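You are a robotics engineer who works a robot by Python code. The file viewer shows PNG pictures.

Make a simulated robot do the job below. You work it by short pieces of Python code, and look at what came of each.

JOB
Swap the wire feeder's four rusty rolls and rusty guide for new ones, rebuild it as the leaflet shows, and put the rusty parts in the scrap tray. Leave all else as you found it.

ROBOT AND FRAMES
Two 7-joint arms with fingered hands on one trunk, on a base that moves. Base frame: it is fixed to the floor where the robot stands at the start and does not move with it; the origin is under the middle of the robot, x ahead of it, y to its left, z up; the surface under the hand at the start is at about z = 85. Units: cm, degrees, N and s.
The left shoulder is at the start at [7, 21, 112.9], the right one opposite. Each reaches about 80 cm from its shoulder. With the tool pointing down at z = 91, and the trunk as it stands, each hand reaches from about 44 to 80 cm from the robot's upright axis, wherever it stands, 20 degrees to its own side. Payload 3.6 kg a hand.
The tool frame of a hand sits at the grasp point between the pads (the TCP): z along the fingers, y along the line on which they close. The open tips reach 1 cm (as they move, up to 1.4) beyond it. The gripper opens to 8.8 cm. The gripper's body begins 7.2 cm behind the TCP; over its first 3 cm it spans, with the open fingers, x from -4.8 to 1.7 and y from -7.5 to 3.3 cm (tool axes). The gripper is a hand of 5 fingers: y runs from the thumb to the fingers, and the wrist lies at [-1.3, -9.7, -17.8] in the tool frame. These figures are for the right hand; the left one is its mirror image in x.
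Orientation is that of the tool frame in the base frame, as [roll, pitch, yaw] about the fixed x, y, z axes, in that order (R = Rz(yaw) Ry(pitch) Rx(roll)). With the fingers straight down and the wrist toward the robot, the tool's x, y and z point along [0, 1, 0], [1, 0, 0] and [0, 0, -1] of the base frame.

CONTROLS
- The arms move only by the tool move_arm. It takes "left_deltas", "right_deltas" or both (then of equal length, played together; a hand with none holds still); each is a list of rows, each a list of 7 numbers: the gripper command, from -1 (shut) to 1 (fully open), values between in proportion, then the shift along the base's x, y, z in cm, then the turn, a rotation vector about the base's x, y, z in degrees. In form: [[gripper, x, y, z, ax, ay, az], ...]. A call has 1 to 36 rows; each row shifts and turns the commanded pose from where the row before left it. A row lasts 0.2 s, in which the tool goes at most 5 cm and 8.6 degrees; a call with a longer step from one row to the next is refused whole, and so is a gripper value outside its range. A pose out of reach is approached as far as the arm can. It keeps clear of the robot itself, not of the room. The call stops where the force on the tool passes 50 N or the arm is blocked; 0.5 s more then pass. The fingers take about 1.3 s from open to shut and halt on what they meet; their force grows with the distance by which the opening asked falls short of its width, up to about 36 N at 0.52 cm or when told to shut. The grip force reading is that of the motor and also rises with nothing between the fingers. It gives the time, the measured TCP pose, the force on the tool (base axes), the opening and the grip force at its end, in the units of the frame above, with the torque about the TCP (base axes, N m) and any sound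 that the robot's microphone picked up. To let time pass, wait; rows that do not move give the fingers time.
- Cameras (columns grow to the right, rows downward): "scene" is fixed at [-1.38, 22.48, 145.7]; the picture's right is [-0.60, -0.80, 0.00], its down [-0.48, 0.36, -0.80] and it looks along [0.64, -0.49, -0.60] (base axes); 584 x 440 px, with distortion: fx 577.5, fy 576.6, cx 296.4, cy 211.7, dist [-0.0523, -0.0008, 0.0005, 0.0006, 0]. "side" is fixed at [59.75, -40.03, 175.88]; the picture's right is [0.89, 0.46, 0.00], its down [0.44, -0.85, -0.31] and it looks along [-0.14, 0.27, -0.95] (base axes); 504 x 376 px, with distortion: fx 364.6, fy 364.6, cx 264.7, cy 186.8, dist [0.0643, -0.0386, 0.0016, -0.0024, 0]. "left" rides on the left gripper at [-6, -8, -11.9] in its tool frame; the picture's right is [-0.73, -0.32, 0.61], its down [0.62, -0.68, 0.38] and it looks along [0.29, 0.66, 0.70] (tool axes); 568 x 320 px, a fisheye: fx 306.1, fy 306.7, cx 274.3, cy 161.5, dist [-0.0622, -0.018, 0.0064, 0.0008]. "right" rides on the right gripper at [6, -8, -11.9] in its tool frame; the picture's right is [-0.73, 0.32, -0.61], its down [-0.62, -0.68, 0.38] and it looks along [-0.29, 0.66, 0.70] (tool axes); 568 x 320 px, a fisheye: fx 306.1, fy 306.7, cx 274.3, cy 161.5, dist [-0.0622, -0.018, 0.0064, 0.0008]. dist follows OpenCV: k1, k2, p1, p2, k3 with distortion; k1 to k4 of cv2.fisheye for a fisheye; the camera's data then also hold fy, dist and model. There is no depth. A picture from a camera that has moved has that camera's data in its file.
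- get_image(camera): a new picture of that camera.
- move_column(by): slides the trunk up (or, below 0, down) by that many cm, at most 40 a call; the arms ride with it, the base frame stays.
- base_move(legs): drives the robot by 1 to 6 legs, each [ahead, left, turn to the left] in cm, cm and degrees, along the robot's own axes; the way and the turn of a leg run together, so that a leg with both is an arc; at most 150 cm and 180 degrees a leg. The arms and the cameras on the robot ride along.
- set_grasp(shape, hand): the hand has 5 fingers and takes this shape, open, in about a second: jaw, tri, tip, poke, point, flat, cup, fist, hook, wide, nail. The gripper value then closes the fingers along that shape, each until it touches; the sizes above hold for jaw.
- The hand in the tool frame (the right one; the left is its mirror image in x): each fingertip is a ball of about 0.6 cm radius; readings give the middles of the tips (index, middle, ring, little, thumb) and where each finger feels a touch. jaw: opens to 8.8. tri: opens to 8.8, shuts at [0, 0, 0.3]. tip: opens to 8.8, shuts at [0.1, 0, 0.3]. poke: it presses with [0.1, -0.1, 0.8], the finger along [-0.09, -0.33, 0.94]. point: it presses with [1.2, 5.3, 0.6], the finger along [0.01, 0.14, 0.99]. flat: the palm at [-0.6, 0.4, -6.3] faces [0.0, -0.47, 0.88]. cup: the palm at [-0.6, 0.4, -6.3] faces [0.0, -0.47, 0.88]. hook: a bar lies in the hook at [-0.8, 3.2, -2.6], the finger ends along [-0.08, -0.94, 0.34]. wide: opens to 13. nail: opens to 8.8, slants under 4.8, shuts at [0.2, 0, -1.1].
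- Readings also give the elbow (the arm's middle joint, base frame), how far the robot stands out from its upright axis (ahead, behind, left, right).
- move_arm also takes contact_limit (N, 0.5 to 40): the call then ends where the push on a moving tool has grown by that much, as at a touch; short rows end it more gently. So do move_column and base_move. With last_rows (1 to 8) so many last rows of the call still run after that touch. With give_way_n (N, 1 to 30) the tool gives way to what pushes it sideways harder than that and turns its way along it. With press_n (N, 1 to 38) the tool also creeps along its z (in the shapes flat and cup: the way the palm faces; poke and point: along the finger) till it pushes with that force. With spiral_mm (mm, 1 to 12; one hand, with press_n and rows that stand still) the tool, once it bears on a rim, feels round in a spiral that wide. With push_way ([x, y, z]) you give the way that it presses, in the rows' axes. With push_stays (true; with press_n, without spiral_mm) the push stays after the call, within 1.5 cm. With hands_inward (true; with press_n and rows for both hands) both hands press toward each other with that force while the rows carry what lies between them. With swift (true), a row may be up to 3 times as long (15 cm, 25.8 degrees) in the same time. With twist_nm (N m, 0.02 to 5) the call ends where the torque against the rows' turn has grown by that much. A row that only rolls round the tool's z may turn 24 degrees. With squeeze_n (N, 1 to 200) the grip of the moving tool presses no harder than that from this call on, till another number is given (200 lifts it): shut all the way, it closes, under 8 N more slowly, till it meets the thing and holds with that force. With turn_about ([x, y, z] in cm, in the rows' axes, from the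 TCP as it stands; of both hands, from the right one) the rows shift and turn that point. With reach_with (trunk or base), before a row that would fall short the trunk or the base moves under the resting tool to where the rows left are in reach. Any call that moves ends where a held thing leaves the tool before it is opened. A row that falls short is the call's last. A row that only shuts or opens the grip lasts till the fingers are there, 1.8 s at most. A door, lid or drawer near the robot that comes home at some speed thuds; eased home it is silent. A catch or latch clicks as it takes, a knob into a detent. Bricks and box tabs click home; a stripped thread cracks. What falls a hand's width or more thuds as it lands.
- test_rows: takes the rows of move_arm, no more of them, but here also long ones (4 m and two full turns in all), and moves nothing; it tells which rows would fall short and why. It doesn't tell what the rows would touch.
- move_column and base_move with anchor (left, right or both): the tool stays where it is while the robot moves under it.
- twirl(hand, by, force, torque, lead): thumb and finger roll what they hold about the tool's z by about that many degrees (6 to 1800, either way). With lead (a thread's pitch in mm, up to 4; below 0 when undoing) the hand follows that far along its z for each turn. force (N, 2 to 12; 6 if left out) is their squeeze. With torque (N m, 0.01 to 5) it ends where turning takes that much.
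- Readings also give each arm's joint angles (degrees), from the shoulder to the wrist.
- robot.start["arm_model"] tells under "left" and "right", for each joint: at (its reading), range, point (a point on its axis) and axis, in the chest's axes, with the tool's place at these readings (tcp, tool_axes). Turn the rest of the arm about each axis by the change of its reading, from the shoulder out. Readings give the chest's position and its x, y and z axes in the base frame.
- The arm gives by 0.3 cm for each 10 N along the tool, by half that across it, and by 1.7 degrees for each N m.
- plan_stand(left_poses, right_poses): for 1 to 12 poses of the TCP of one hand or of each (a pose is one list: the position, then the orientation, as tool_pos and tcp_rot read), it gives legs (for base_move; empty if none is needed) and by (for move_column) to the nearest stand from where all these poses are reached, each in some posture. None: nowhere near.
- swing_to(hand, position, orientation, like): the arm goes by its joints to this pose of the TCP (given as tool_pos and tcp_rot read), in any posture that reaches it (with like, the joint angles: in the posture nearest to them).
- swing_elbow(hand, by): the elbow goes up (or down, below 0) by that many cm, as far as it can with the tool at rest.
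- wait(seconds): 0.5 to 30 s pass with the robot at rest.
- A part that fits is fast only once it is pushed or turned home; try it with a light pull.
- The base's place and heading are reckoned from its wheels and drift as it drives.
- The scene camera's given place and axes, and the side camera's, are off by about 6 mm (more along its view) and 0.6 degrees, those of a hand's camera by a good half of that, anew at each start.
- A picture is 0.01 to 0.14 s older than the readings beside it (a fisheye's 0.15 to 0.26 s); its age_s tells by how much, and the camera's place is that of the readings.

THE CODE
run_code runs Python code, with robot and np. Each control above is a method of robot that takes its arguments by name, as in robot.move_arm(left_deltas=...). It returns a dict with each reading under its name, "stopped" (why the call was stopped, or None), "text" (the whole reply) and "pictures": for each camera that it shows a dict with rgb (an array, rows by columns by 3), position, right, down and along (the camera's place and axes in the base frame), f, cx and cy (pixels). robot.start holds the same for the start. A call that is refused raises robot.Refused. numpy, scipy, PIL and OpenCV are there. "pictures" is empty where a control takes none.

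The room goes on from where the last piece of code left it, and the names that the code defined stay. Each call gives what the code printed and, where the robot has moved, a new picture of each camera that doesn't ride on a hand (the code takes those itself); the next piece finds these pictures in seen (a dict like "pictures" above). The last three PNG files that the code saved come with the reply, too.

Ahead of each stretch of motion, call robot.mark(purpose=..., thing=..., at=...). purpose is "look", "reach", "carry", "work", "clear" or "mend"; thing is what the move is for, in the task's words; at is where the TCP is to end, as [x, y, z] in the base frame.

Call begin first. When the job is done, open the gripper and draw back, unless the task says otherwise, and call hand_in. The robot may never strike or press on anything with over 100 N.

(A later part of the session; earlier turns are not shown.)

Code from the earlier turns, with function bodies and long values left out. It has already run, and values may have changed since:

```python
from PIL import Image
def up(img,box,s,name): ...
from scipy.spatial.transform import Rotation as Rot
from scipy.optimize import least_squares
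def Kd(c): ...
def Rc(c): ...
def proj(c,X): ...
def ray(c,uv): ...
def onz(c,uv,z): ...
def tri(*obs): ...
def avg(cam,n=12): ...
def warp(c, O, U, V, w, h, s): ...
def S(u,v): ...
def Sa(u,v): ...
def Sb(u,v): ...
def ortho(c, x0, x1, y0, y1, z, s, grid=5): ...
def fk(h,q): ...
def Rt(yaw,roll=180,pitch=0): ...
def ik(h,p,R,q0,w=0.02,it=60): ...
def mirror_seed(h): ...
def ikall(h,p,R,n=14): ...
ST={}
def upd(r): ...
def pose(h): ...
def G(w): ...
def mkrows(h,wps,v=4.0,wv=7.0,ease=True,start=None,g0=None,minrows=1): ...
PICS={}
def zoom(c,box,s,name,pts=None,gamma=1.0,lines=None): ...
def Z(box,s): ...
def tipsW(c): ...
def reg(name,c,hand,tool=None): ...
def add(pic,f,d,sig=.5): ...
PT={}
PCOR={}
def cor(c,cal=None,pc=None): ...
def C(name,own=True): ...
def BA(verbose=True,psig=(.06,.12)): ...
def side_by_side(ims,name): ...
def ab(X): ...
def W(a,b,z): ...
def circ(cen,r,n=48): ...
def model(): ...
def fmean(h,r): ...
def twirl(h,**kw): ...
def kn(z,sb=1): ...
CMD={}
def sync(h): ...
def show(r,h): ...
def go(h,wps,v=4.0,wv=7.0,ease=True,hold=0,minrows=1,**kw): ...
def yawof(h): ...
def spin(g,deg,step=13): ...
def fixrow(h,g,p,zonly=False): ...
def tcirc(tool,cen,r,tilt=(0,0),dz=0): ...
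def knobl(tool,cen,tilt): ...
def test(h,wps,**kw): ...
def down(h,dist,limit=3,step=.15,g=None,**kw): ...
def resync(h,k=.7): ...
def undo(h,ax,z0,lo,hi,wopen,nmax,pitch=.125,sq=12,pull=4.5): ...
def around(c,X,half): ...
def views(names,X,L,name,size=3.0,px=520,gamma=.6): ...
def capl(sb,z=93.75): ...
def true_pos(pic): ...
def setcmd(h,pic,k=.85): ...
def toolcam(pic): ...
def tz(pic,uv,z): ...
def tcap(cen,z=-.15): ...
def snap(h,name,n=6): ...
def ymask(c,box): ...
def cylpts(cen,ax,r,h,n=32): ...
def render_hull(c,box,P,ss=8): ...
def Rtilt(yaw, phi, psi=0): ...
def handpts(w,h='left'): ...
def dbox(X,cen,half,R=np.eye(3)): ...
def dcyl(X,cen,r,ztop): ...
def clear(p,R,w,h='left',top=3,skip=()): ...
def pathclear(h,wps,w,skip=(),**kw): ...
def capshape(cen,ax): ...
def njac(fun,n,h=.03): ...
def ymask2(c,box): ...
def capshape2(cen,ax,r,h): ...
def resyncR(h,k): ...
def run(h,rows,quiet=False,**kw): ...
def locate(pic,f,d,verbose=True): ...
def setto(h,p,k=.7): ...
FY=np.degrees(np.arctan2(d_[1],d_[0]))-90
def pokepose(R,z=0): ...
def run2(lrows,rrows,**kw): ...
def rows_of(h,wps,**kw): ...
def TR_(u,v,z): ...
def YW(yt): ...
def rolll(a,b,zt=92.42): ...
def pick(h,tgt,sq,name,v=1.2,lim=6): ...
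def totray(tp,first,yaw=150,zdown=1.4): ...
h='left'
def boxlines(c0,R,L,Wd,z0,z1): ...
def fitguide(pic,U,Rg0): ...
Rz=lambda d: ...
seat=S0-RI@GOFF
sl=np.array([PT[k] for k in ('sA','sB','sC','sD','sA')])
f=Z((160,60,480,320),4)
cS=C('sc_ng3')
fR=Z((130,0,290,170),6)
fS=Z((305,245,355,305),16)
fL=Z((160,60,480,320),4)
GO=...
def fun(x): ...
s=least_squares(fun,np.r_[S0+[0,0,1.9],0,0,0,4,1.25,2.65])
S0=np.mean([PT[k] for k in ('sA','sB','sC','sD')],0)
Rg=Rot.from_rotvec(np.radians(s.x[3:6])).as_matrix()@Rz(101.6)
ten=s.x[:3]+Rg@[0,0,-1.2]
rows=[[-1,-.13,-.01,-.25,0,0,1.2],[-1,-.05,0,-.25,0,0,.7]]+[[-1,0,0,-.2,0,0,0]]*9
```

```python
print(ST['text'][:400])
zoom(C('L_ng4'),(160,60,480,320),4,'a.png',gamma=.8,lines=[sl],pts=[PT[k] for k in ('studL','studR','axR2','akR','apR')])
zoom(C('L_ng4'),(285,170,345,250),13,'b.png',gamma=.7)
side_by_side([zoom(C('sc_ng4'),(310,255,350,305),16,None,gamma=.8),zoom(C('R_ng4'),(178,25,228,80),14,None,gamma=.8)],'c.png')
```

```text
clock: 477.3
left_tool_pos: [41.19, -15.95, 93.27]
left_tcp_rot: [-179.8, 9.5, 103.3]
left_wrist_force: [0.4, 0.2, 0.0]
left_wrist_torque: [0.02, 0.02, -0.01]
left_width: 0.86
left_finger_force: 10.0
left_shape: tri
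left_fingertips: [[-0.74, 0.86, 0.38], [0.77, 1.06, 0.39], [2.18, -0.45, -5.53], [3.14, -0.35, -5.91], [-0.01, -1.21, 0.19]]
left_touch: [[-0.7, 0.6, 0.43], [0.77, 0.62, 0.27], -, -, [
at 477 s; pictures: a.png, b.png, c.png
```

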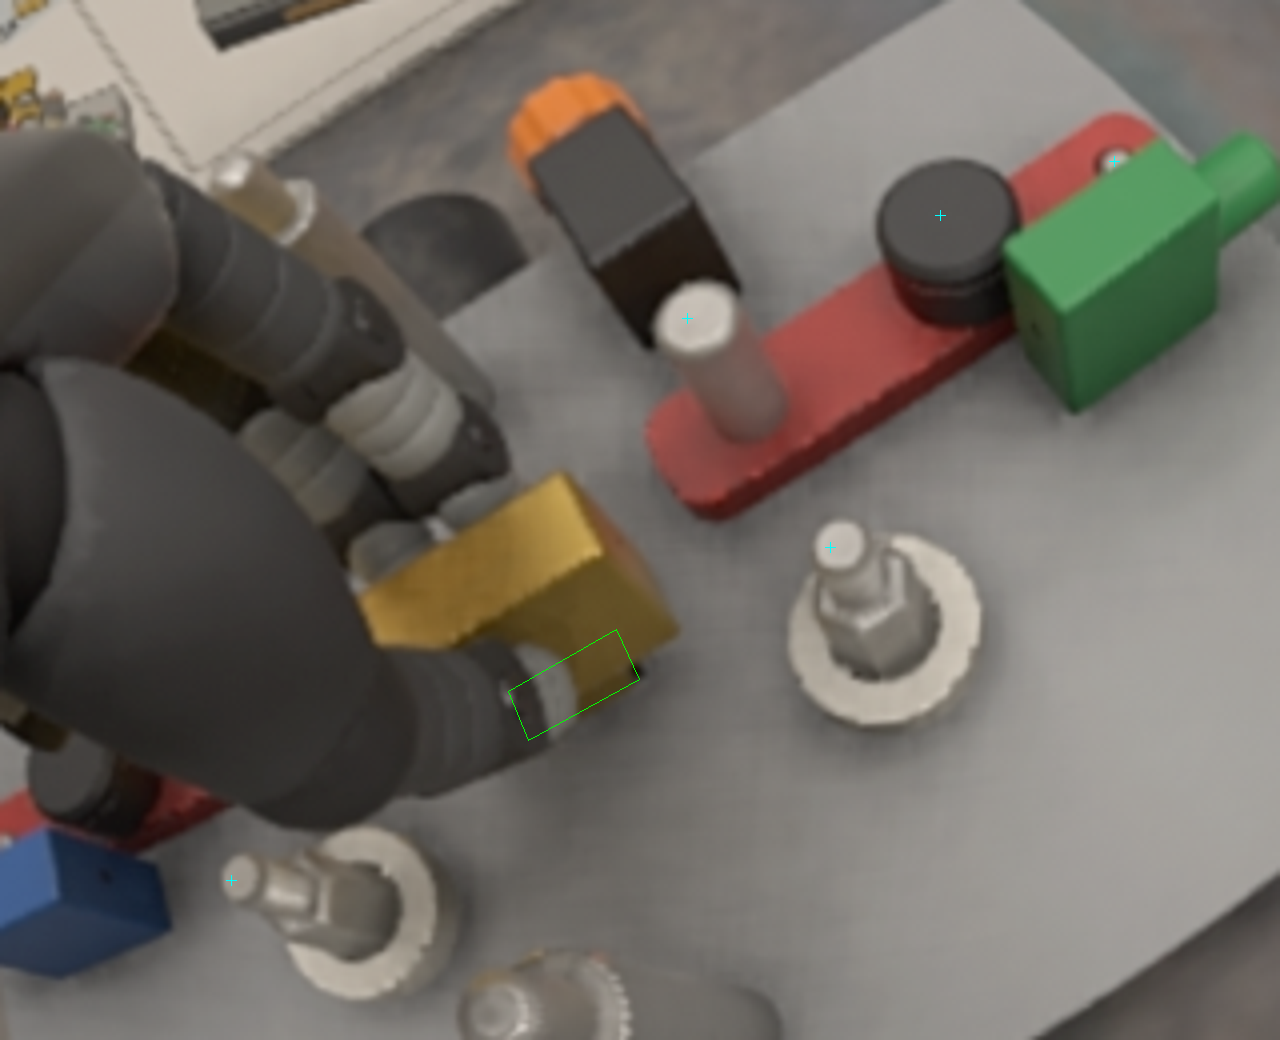

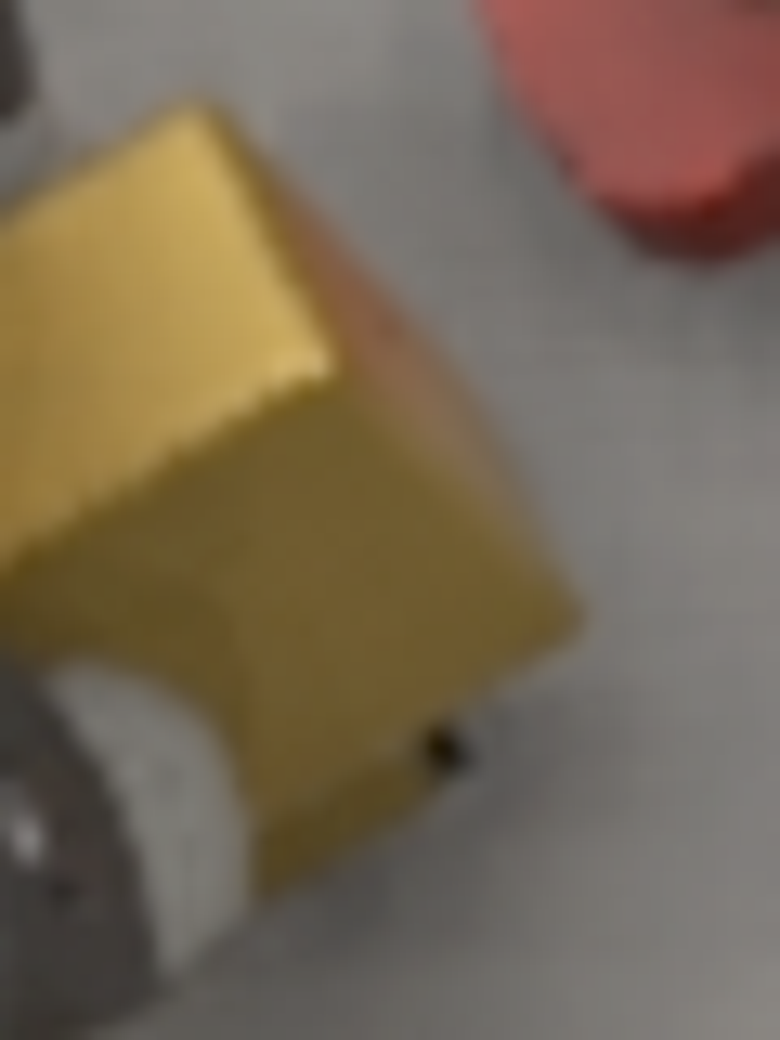

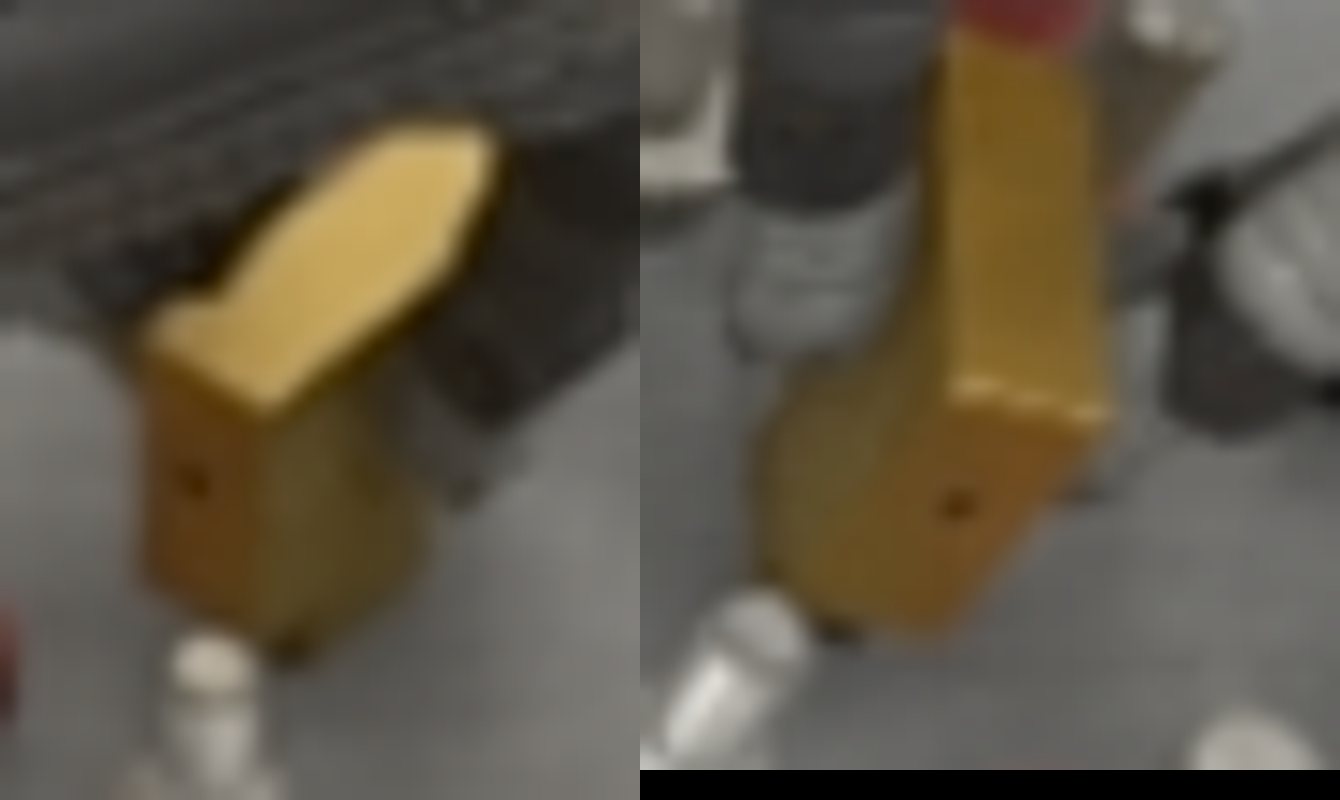

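```python
ua=np.array([np.cos(np.radians(FY)),np.sin(np.radians(FY)),0]); ub=np.array([-ua[1],ua[0],0])
robot.mark(purpose='work',thing='new guide',at=seat.round(1).tolist())
rows=[[-1,*(ua*.04),0,0,0]]*4+[[-1,0,0,0,0,0,0]]*4
r=run(h,rows,press_n=2.5,push_way=[0,0,-1])
snap(h,'L_ng5'); snap('right','R_ng5'); snap('scene','sc_ng5')
views(['L_ng5','R_ng5','sc_ng5'],W(0,0,91.5),[sl],'b.png',size=3.5,px=500,gamma=.8)
```

```text
t 479.1 stop None pos [41.44, -15.93, 92.88] rot [-179.8, 9.5, 103.3] F [0.08, -0.56, -0.68] T [0.0, -0.03, 0.01] w 0.89 ff 10.0 q [74, -7, -100, 78, 37, -81, 111]
at 479 s; pictures: scene, side, b.png
```

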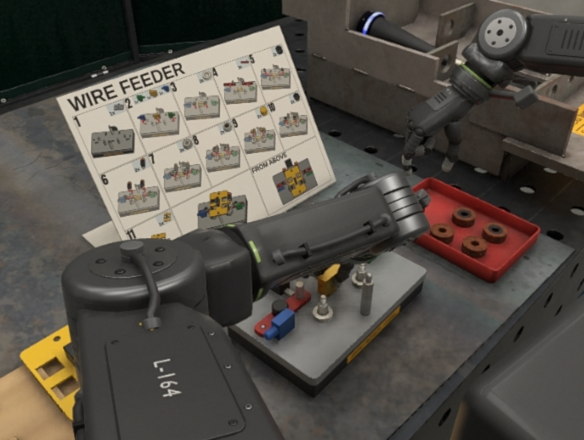

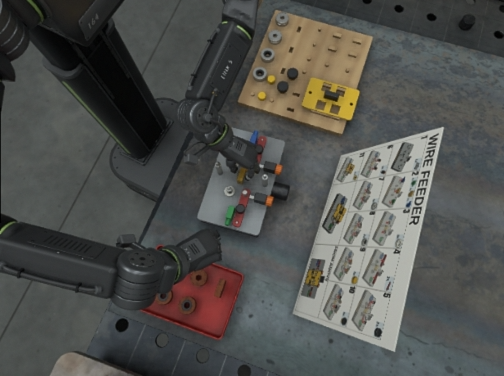

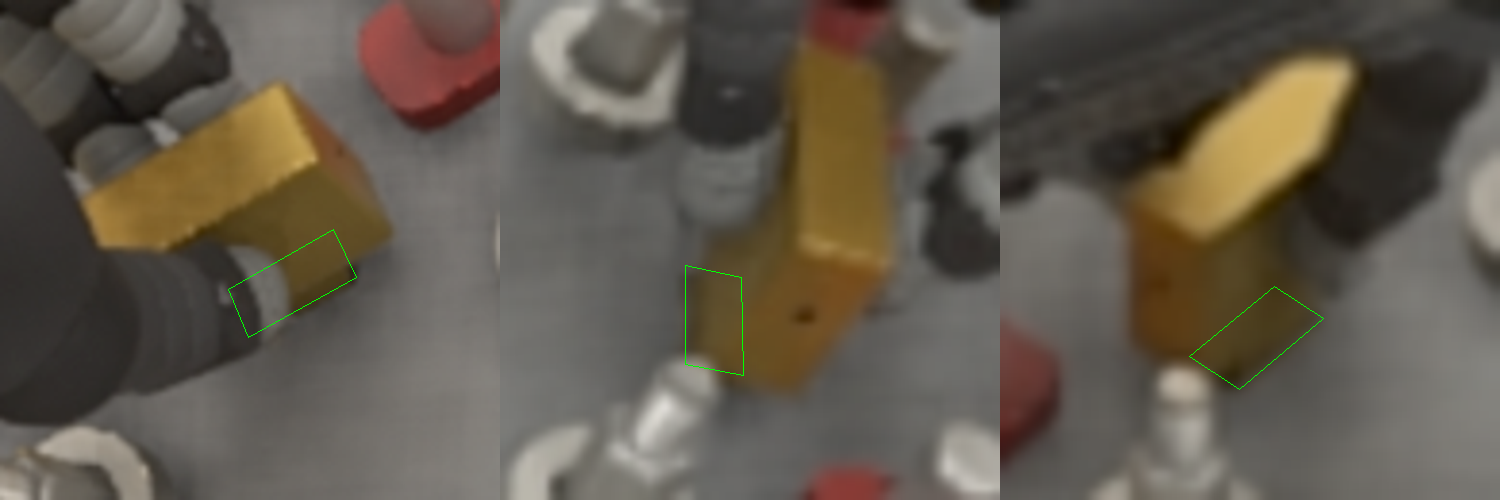

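```python
sync(h)
r=down(h,1.1,limit=5,step=.2)
r=run(h,[[-1,0,0,0,0,0,0]]*3,press_n=6,push_way=[0,0,-1])
snap(h,'L_ng6'); snap('right','R_ng6'); snap('scene','sc_ng6')
gb=boxlines(S0,Rz(101.6),4,1.27,0,2.66)
views(['L_ng6','R_ng6','sc_ng6'],W(0,0,91.5),gb,'b.png',size=3.5,px=500,gamma=.8)
```

```text
t 480.6 stop None pos [41.39, -15.84, 91.87] rot [-179.8, 9.5, 103.3] F [0.1, 0.5, 1.4] T [0.02, 0.01, 0.0] w 0.93 ff 10.1 q [73, -7, -100, 77, 36, -80, 111]
t 481.3 stop None pos [41.37, -15.82, 91.82] rot [-179.9, 9.5, 103.3] F [1.2, -0.68, 2.44] T [0.04, -0.02, -0.02] w 0.93 ff 11.0 q [73, -7, -100, 77, 36, -80, 111]
at 481 s; pictures: scene, side, b.png
```

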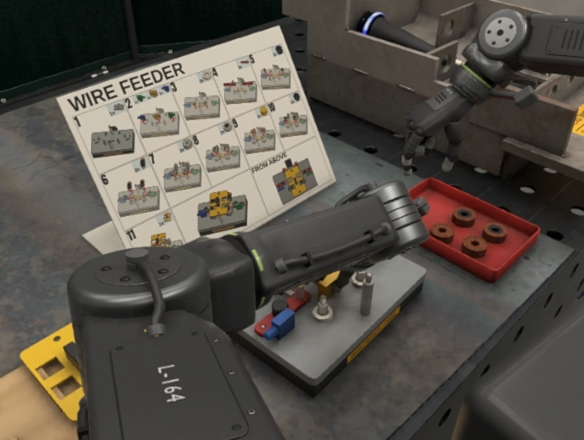

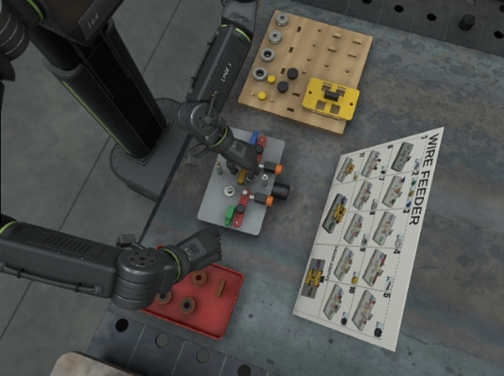

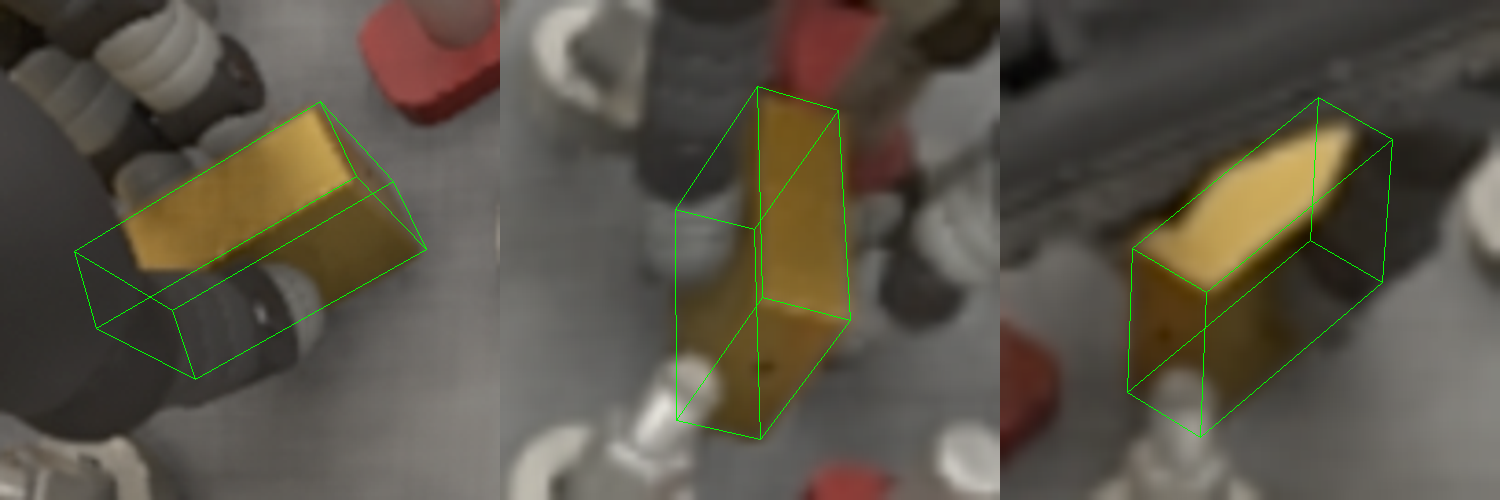

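```python
def hexl(c0,af,ang,z):
    t=np.radians(ang+60*np.arange(7)); r=af/np.sqrt(3)
    return np.c_[c0[0]+r*np.cos(t),c0[1]+r*np.sin(t),np.full(7,z)]
add('L_ng4',Z((160,60,480,320),4),{'studL':(240,878),'studR':(840,545),'axR2':(696,317),'akR':(948,218),'pinN':(502,1012),'pinF':(233,174),'Gni':(1065,306),'Gfi':(1005,246)})
BA(verbose=False,psig=(.1,.2))
```

```text
(c, x0, x1, y0, y1, z, s, grid=5)
at 481 s; pictures: none, as the robot has not moved
```

```python
def hexview(pic,k,ang,af=1.2,z=92.3,half=1.5,px=380):
    c=C(pic); X=np.array([*PT[k][:2],92.0]); hf=int(half*c['f']/np.linalg.norm(X-c['position'])*1.2)
    H1=hexl(PT[k],af,ang,z); H0=hexl(PT[k],af,ang,90.5)
    return zoom(c,around(c,X,hf),px/(2*hf),None,gamma=1.0,lines=[H1]+[np.array([a,b]) for a,b in zip(H1[:6],H0[:6])])
top=[hexview(p,'studL',41.6) for p in ('L_ng3','L_ng4','R_pl','R_pl3')]
bot=[hexview(p,'studR',41.6) for p in ('L_ng3','L_ng4','R_pr','R_park')]
side_by_side(top,'a.png'); side_by_side(bot,'b.png')
def raw(pic,k,half=1.5,px=380):
    c=C(pic); X=np.array([*PT[k][:2],92.0]); hf=int(half*c['f']/np.linalg.norm(X-c['position'])*1.2)
    return zoom(c,around(c,X,hf),px/(2*hf),None,gamma=1.3)
side_by_side([raw('L_ng4','studL'),raw('R_pl','studL'),raw('L_ng4','studR'),raw('R_pr','studR')],'c.png')
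```

```text
at 481 s; pictures: a.png, b.png, c.png
```

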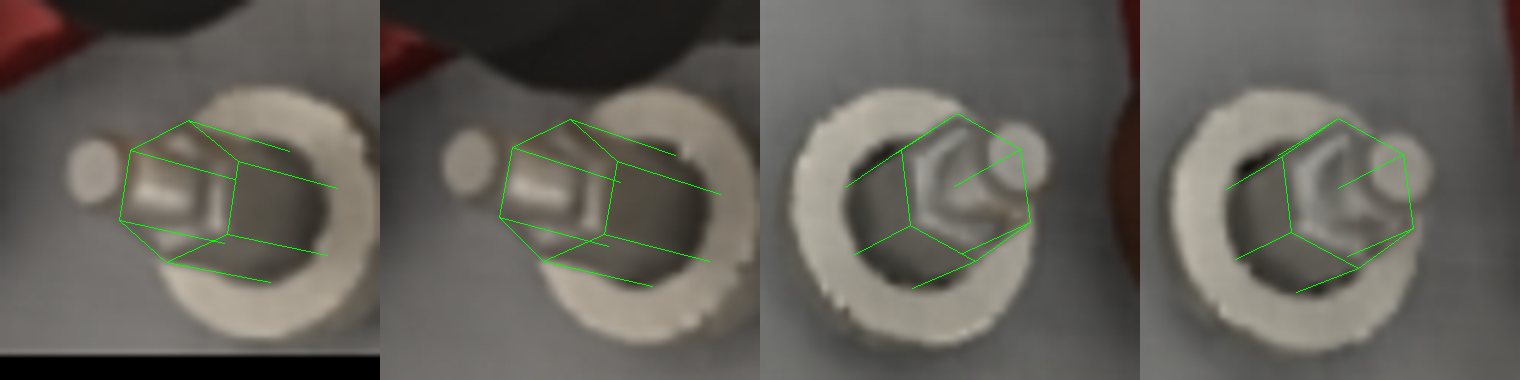

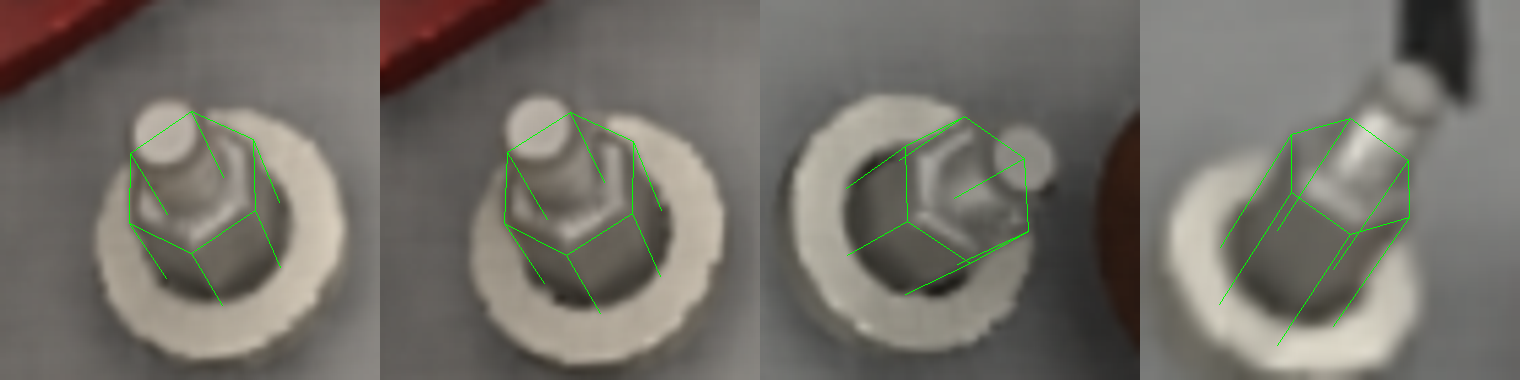

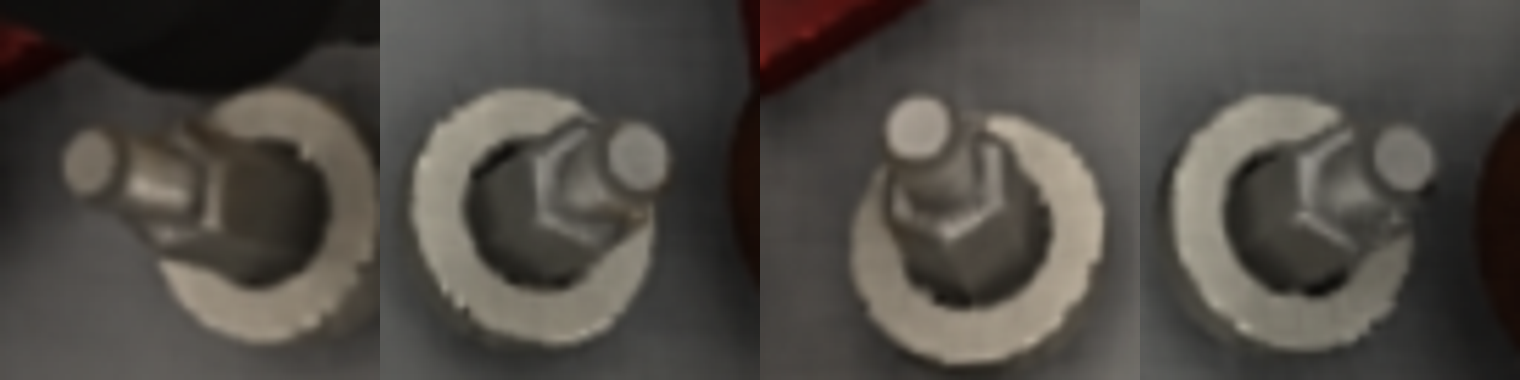

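```python
robot.mark(purpose='clear',thing='new guide',at=[41,-14,98])
sync(h)
run(h,[[G(2.6),0,0,.1,0,0,0]],quiet=True)
p=CMD[h][0]
robot.mark(purpose='reach',thing='new drive roll',at=[28.8,27,88.3])
wps=[((p[0],p[1],95.0),None,G(2.6),2.5),((40.6,-12,98.2),Rtilt(96,-8),G(3.0)),((36,6,98),Rt(65),G(4.8)),((29.5,24,95),Rt(35)),((28.8,27,92.0),Rt(32),None,2)]
test(h,wps)
r=go(h,wps)
snap(h,'L_d3'); snap('side','sd_g'); snap('scene','sc_g'); snap('right','R_g')
zoom(C('L_d3'),(0,0,568,320),2.4,'a.png',gamma=.9)
views(['sd_g','R_g','sc_g'],W(0,0,91.5),gb,'b.png',size=4.5,px=500,gamma=.8)
```

```text
every row is in reach
t 486.2 stop None pos [28.81, 26.96, 91.92] rot [-179.8, 0.1, 32.1] F [-0.3, -0.4, 0.4] T [0.0, -0.02, 0.01] w 4.72 ff 0.1 q [92, 83, -123, 122, 92, -29, -30]
at 486 s; pictures: scene, side, a.png, b.png
```

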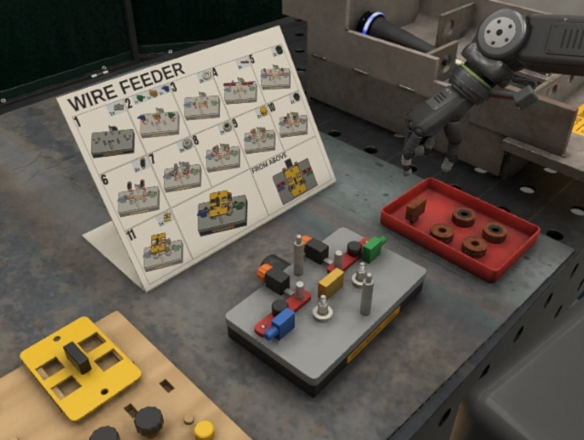

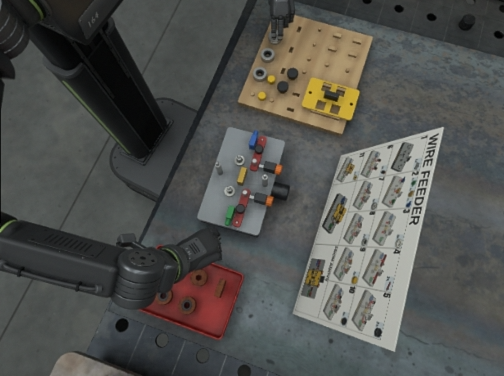

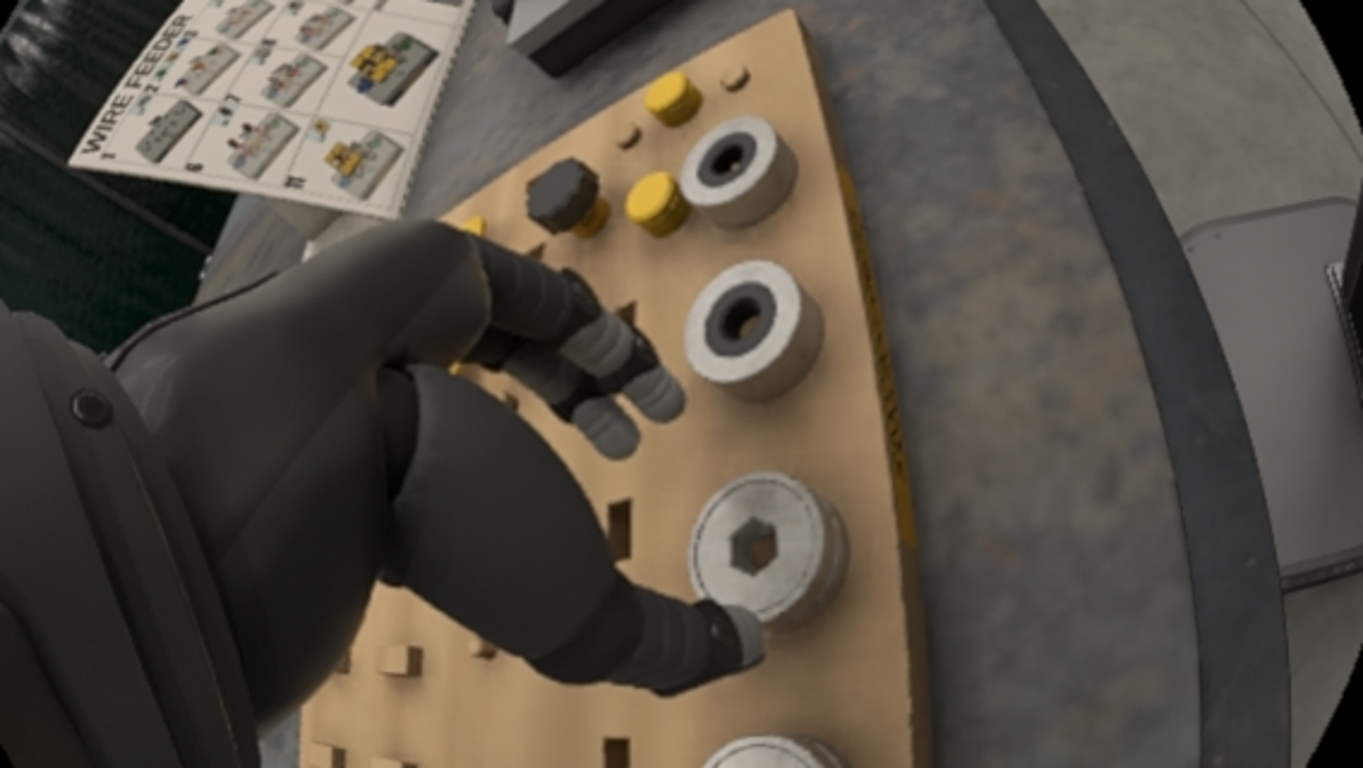

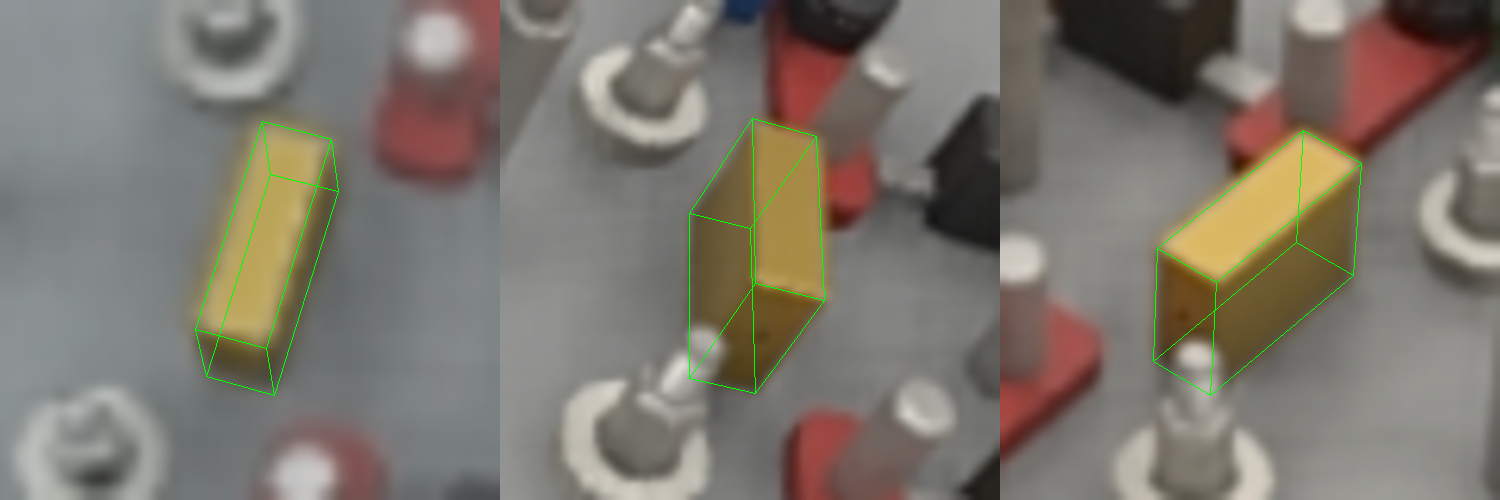

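```python
f=Z((0,0,568,320),2.4)
add('L_d3',f,{'roll1':(727,160),'roll2':(740,319),'peg0':(733,76),'peg1':(626,133),'cCp':(667,92),'cDp':(651,196)})
BA(verbose=False,psig=(.1,.2)); print(PCOR['L_d3'].round(2),{k:PT[k].round(2) for k in ('roll1','roll2','cCp','cDp')})
c=C('L_d3'); zoom(c,(280,190,360,270),12,'a.png',gamma=1.0)
im=ortho(c,25.8,31.8,24,30,89.0,150,grid=1); Image.fromarray(im).save('b.png')
```

```text
[-0.05 -0.05  0.04 -0.06  0.01  0.01] {'roll1': array([30.6 , 13.98, 88.63]), 'roll2': array([29.65, 20.53, 88.64]), 'cCp': array([34.29,  8.07, 88.25]), 'cDp': array([34.21, 13.94, 88.26])}
at 486 s; pictures: a.png, b.png
```

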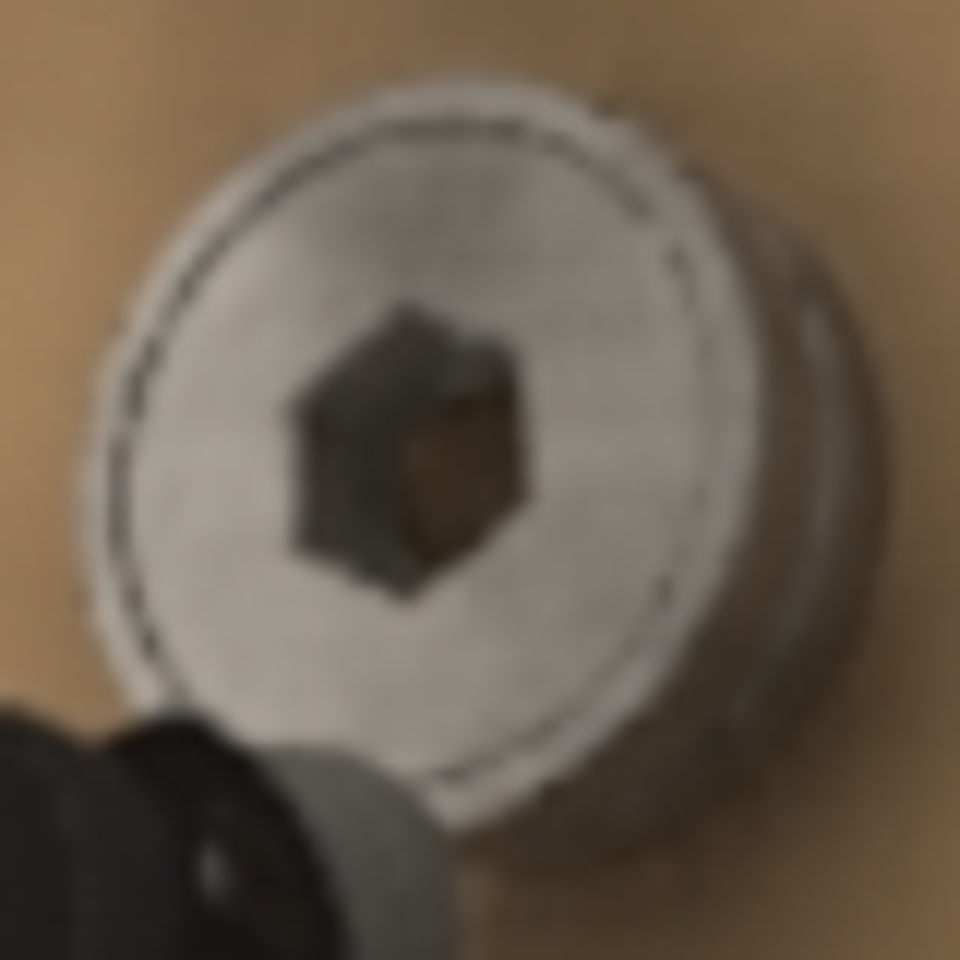

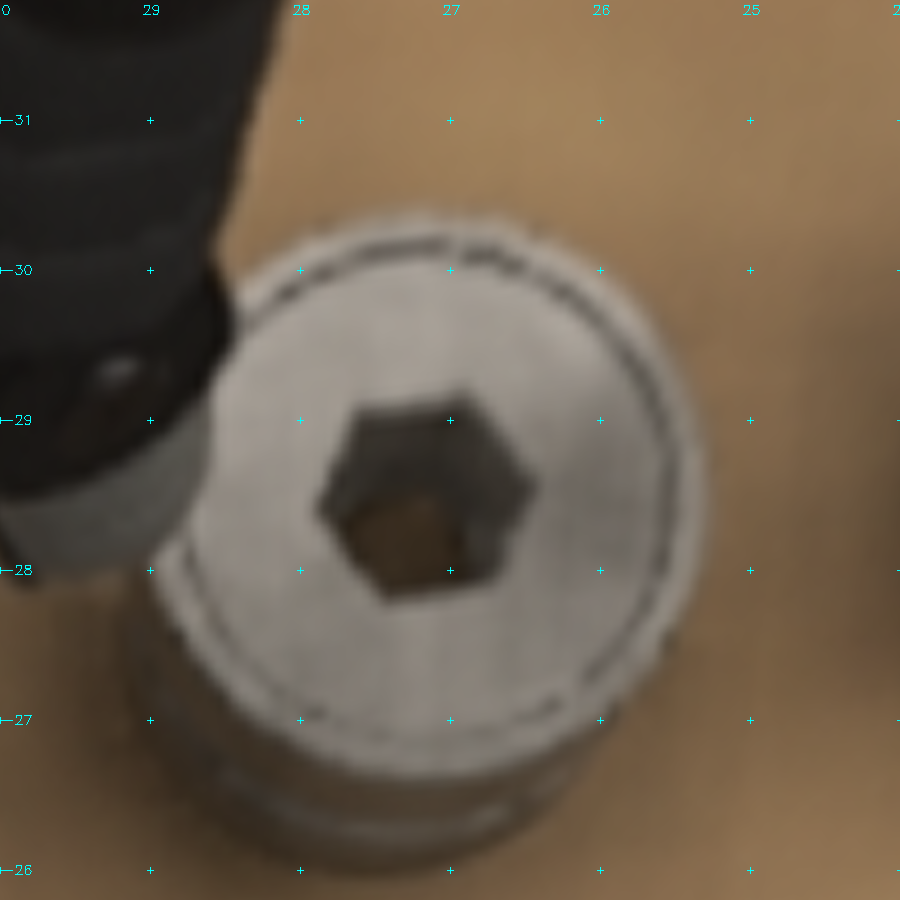

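```python
tg=np.array([28.73,27.10,88.38]); robot.mark(purpose='reach',thing='new drive roll',at=tg.tolist())
r=go(h,[((*tg[:2],90.6),Rt(8)),((*tg[:2],89.8),Rt(5.2),None,1.5)],quiet=True)
r=pick(h,tg,10,'L_d3b',lim=5)
if not r['stopped']:
    robot.mark(purpose='carry',thing='new drive roll',at=W(-2,-4.2,92.15).round(1).tolist())
    r=run(h,[[-1,0,0,d,0,0,0] for d in (.2,.4,.6,.8)],contact_limit=8)
    snap(h,'L_d3c'); print(r['left_fingertips'],r.get('left_touch'))
    side_by_side([zoom(PICS[n],(220,120,400,300),4,None,gamma=.9) for n in ('L_d3b','L_d3c')],'c.png')
```

```text
t 489.8 stop None pos [28.81, 27.0, 88.22] rot [179.9, 0.2, 5.4] F [-0.1, 0.0, -0.2] T [-0.03, 0.01, -0.03] w 4.72 ff 0.0 q [83, 74, -118, 108, 120, -39, -76]
t 491.4 stop None pos [28.8, 27.03, 88.18] rot [179.9, 0.0, 5.3] F [-0.11, -0.05, 0.04] T [0.02, -0.01, 0.02] w 3.11 ff 10.0 q [83, 74, -118, 108, 120, -39, -77]
[[-0.71, 2.23, 0.32], [0.78, 1.98, 0.38], [2.08, -0.6, -5.04], [2.99, -0.73, -5.61], [0.01, -2.26, 0.22]] [[-0.63, 1.81, 0.41], [0.58, 1.69, 0.29], None, None, [-0.13, -1.92, 0.12]]
t 493.1 stop None pos [28.76, 27.16, 90.32] rot [179.9, 0.0, 5.3] F [0.4, 0.3, -0.9] T [0.01, 0.0, 0.01] w 3.02 ff 9.9 q [85, 76, -117, 111, 118, -42, -74]
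[[-0.69, 2.18, 0.39], [0.87, 2.12, 0.42], [2.04, -0.47, -5.42], [3.12, -0.59, -5.77], [0.17, -2.32, 0.2]] [[-0.58, 1.76, 0.38], [0.61, 1.66, 0.33], None, None, [0.08, -1.85, 0.19]]
at 493 s; pictures: scene, side, c.png
```

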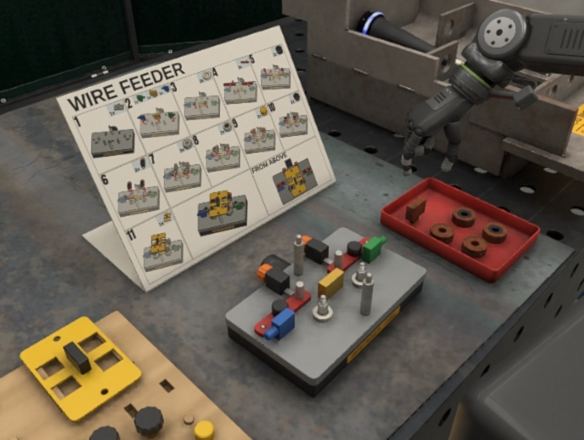

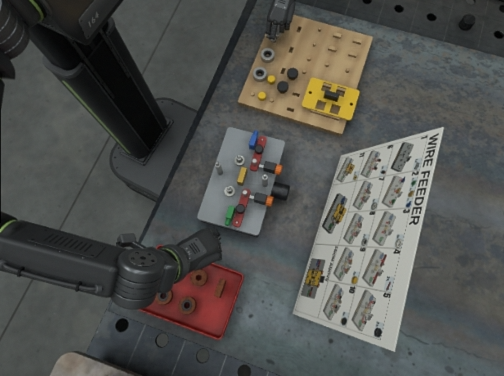

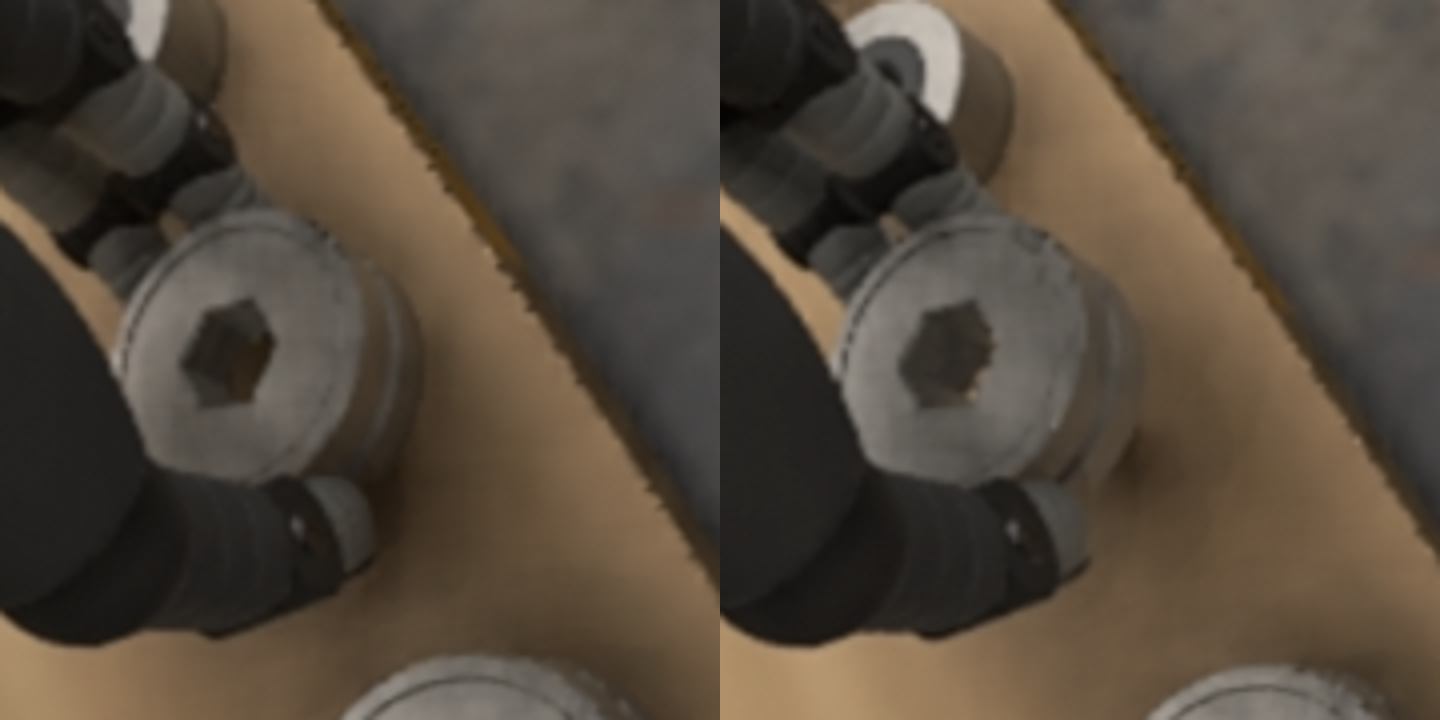

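```python
sR=PT['studR']
wps=[((29.5,24,94.5),None),((33.5,8,97),Rt(7)),(W(-1.8,3,97.0),Rt(8)),(np.r_[sR[:2]+[-.15,.9],96.4],Rt(8.7),None,2.5),(np.r_[sR[:2]+[0,-.05],95.2],Rt(8.7),None,1.0)]
test(h,wps)
r=go(h,wps)
snap(h,'L_d3d'); snap('right','R_d3d'); snap('scene','sc_d3d')
KN=('studL','studR','axR2','axL2','pinN','pinF','akR','apR','akL','Gni','Gfi')
zoom(C('L_d3d'),(160,60,480,320),4,'a.png',gamma=.8,pts=[PT[k] for k in KN])
zoom(C('R_d3d'),(130,0,290,170),6,'b.png',gamma=.8,pts=[PT[k] for k in KN])
zoom(C('sc_d3d'),(325,230,395,300),14,'c.png',gamma=.8,pts=[PT[k] for k in KN])
```

```text
every row is in reach
t 497.8 stop None pos [40.05, -20.46, 95.33] rot [-180.0, 0.3, 8.5] F [-0.2, -0.1, -1.1] T [-0.01, -0.06, 0.03] w 3.03 ff 9.7 q [82, -5, -102, 64, 97, -41, -16]
at 498 s; pictures: scene, side, a.png, b.png, c.png
```

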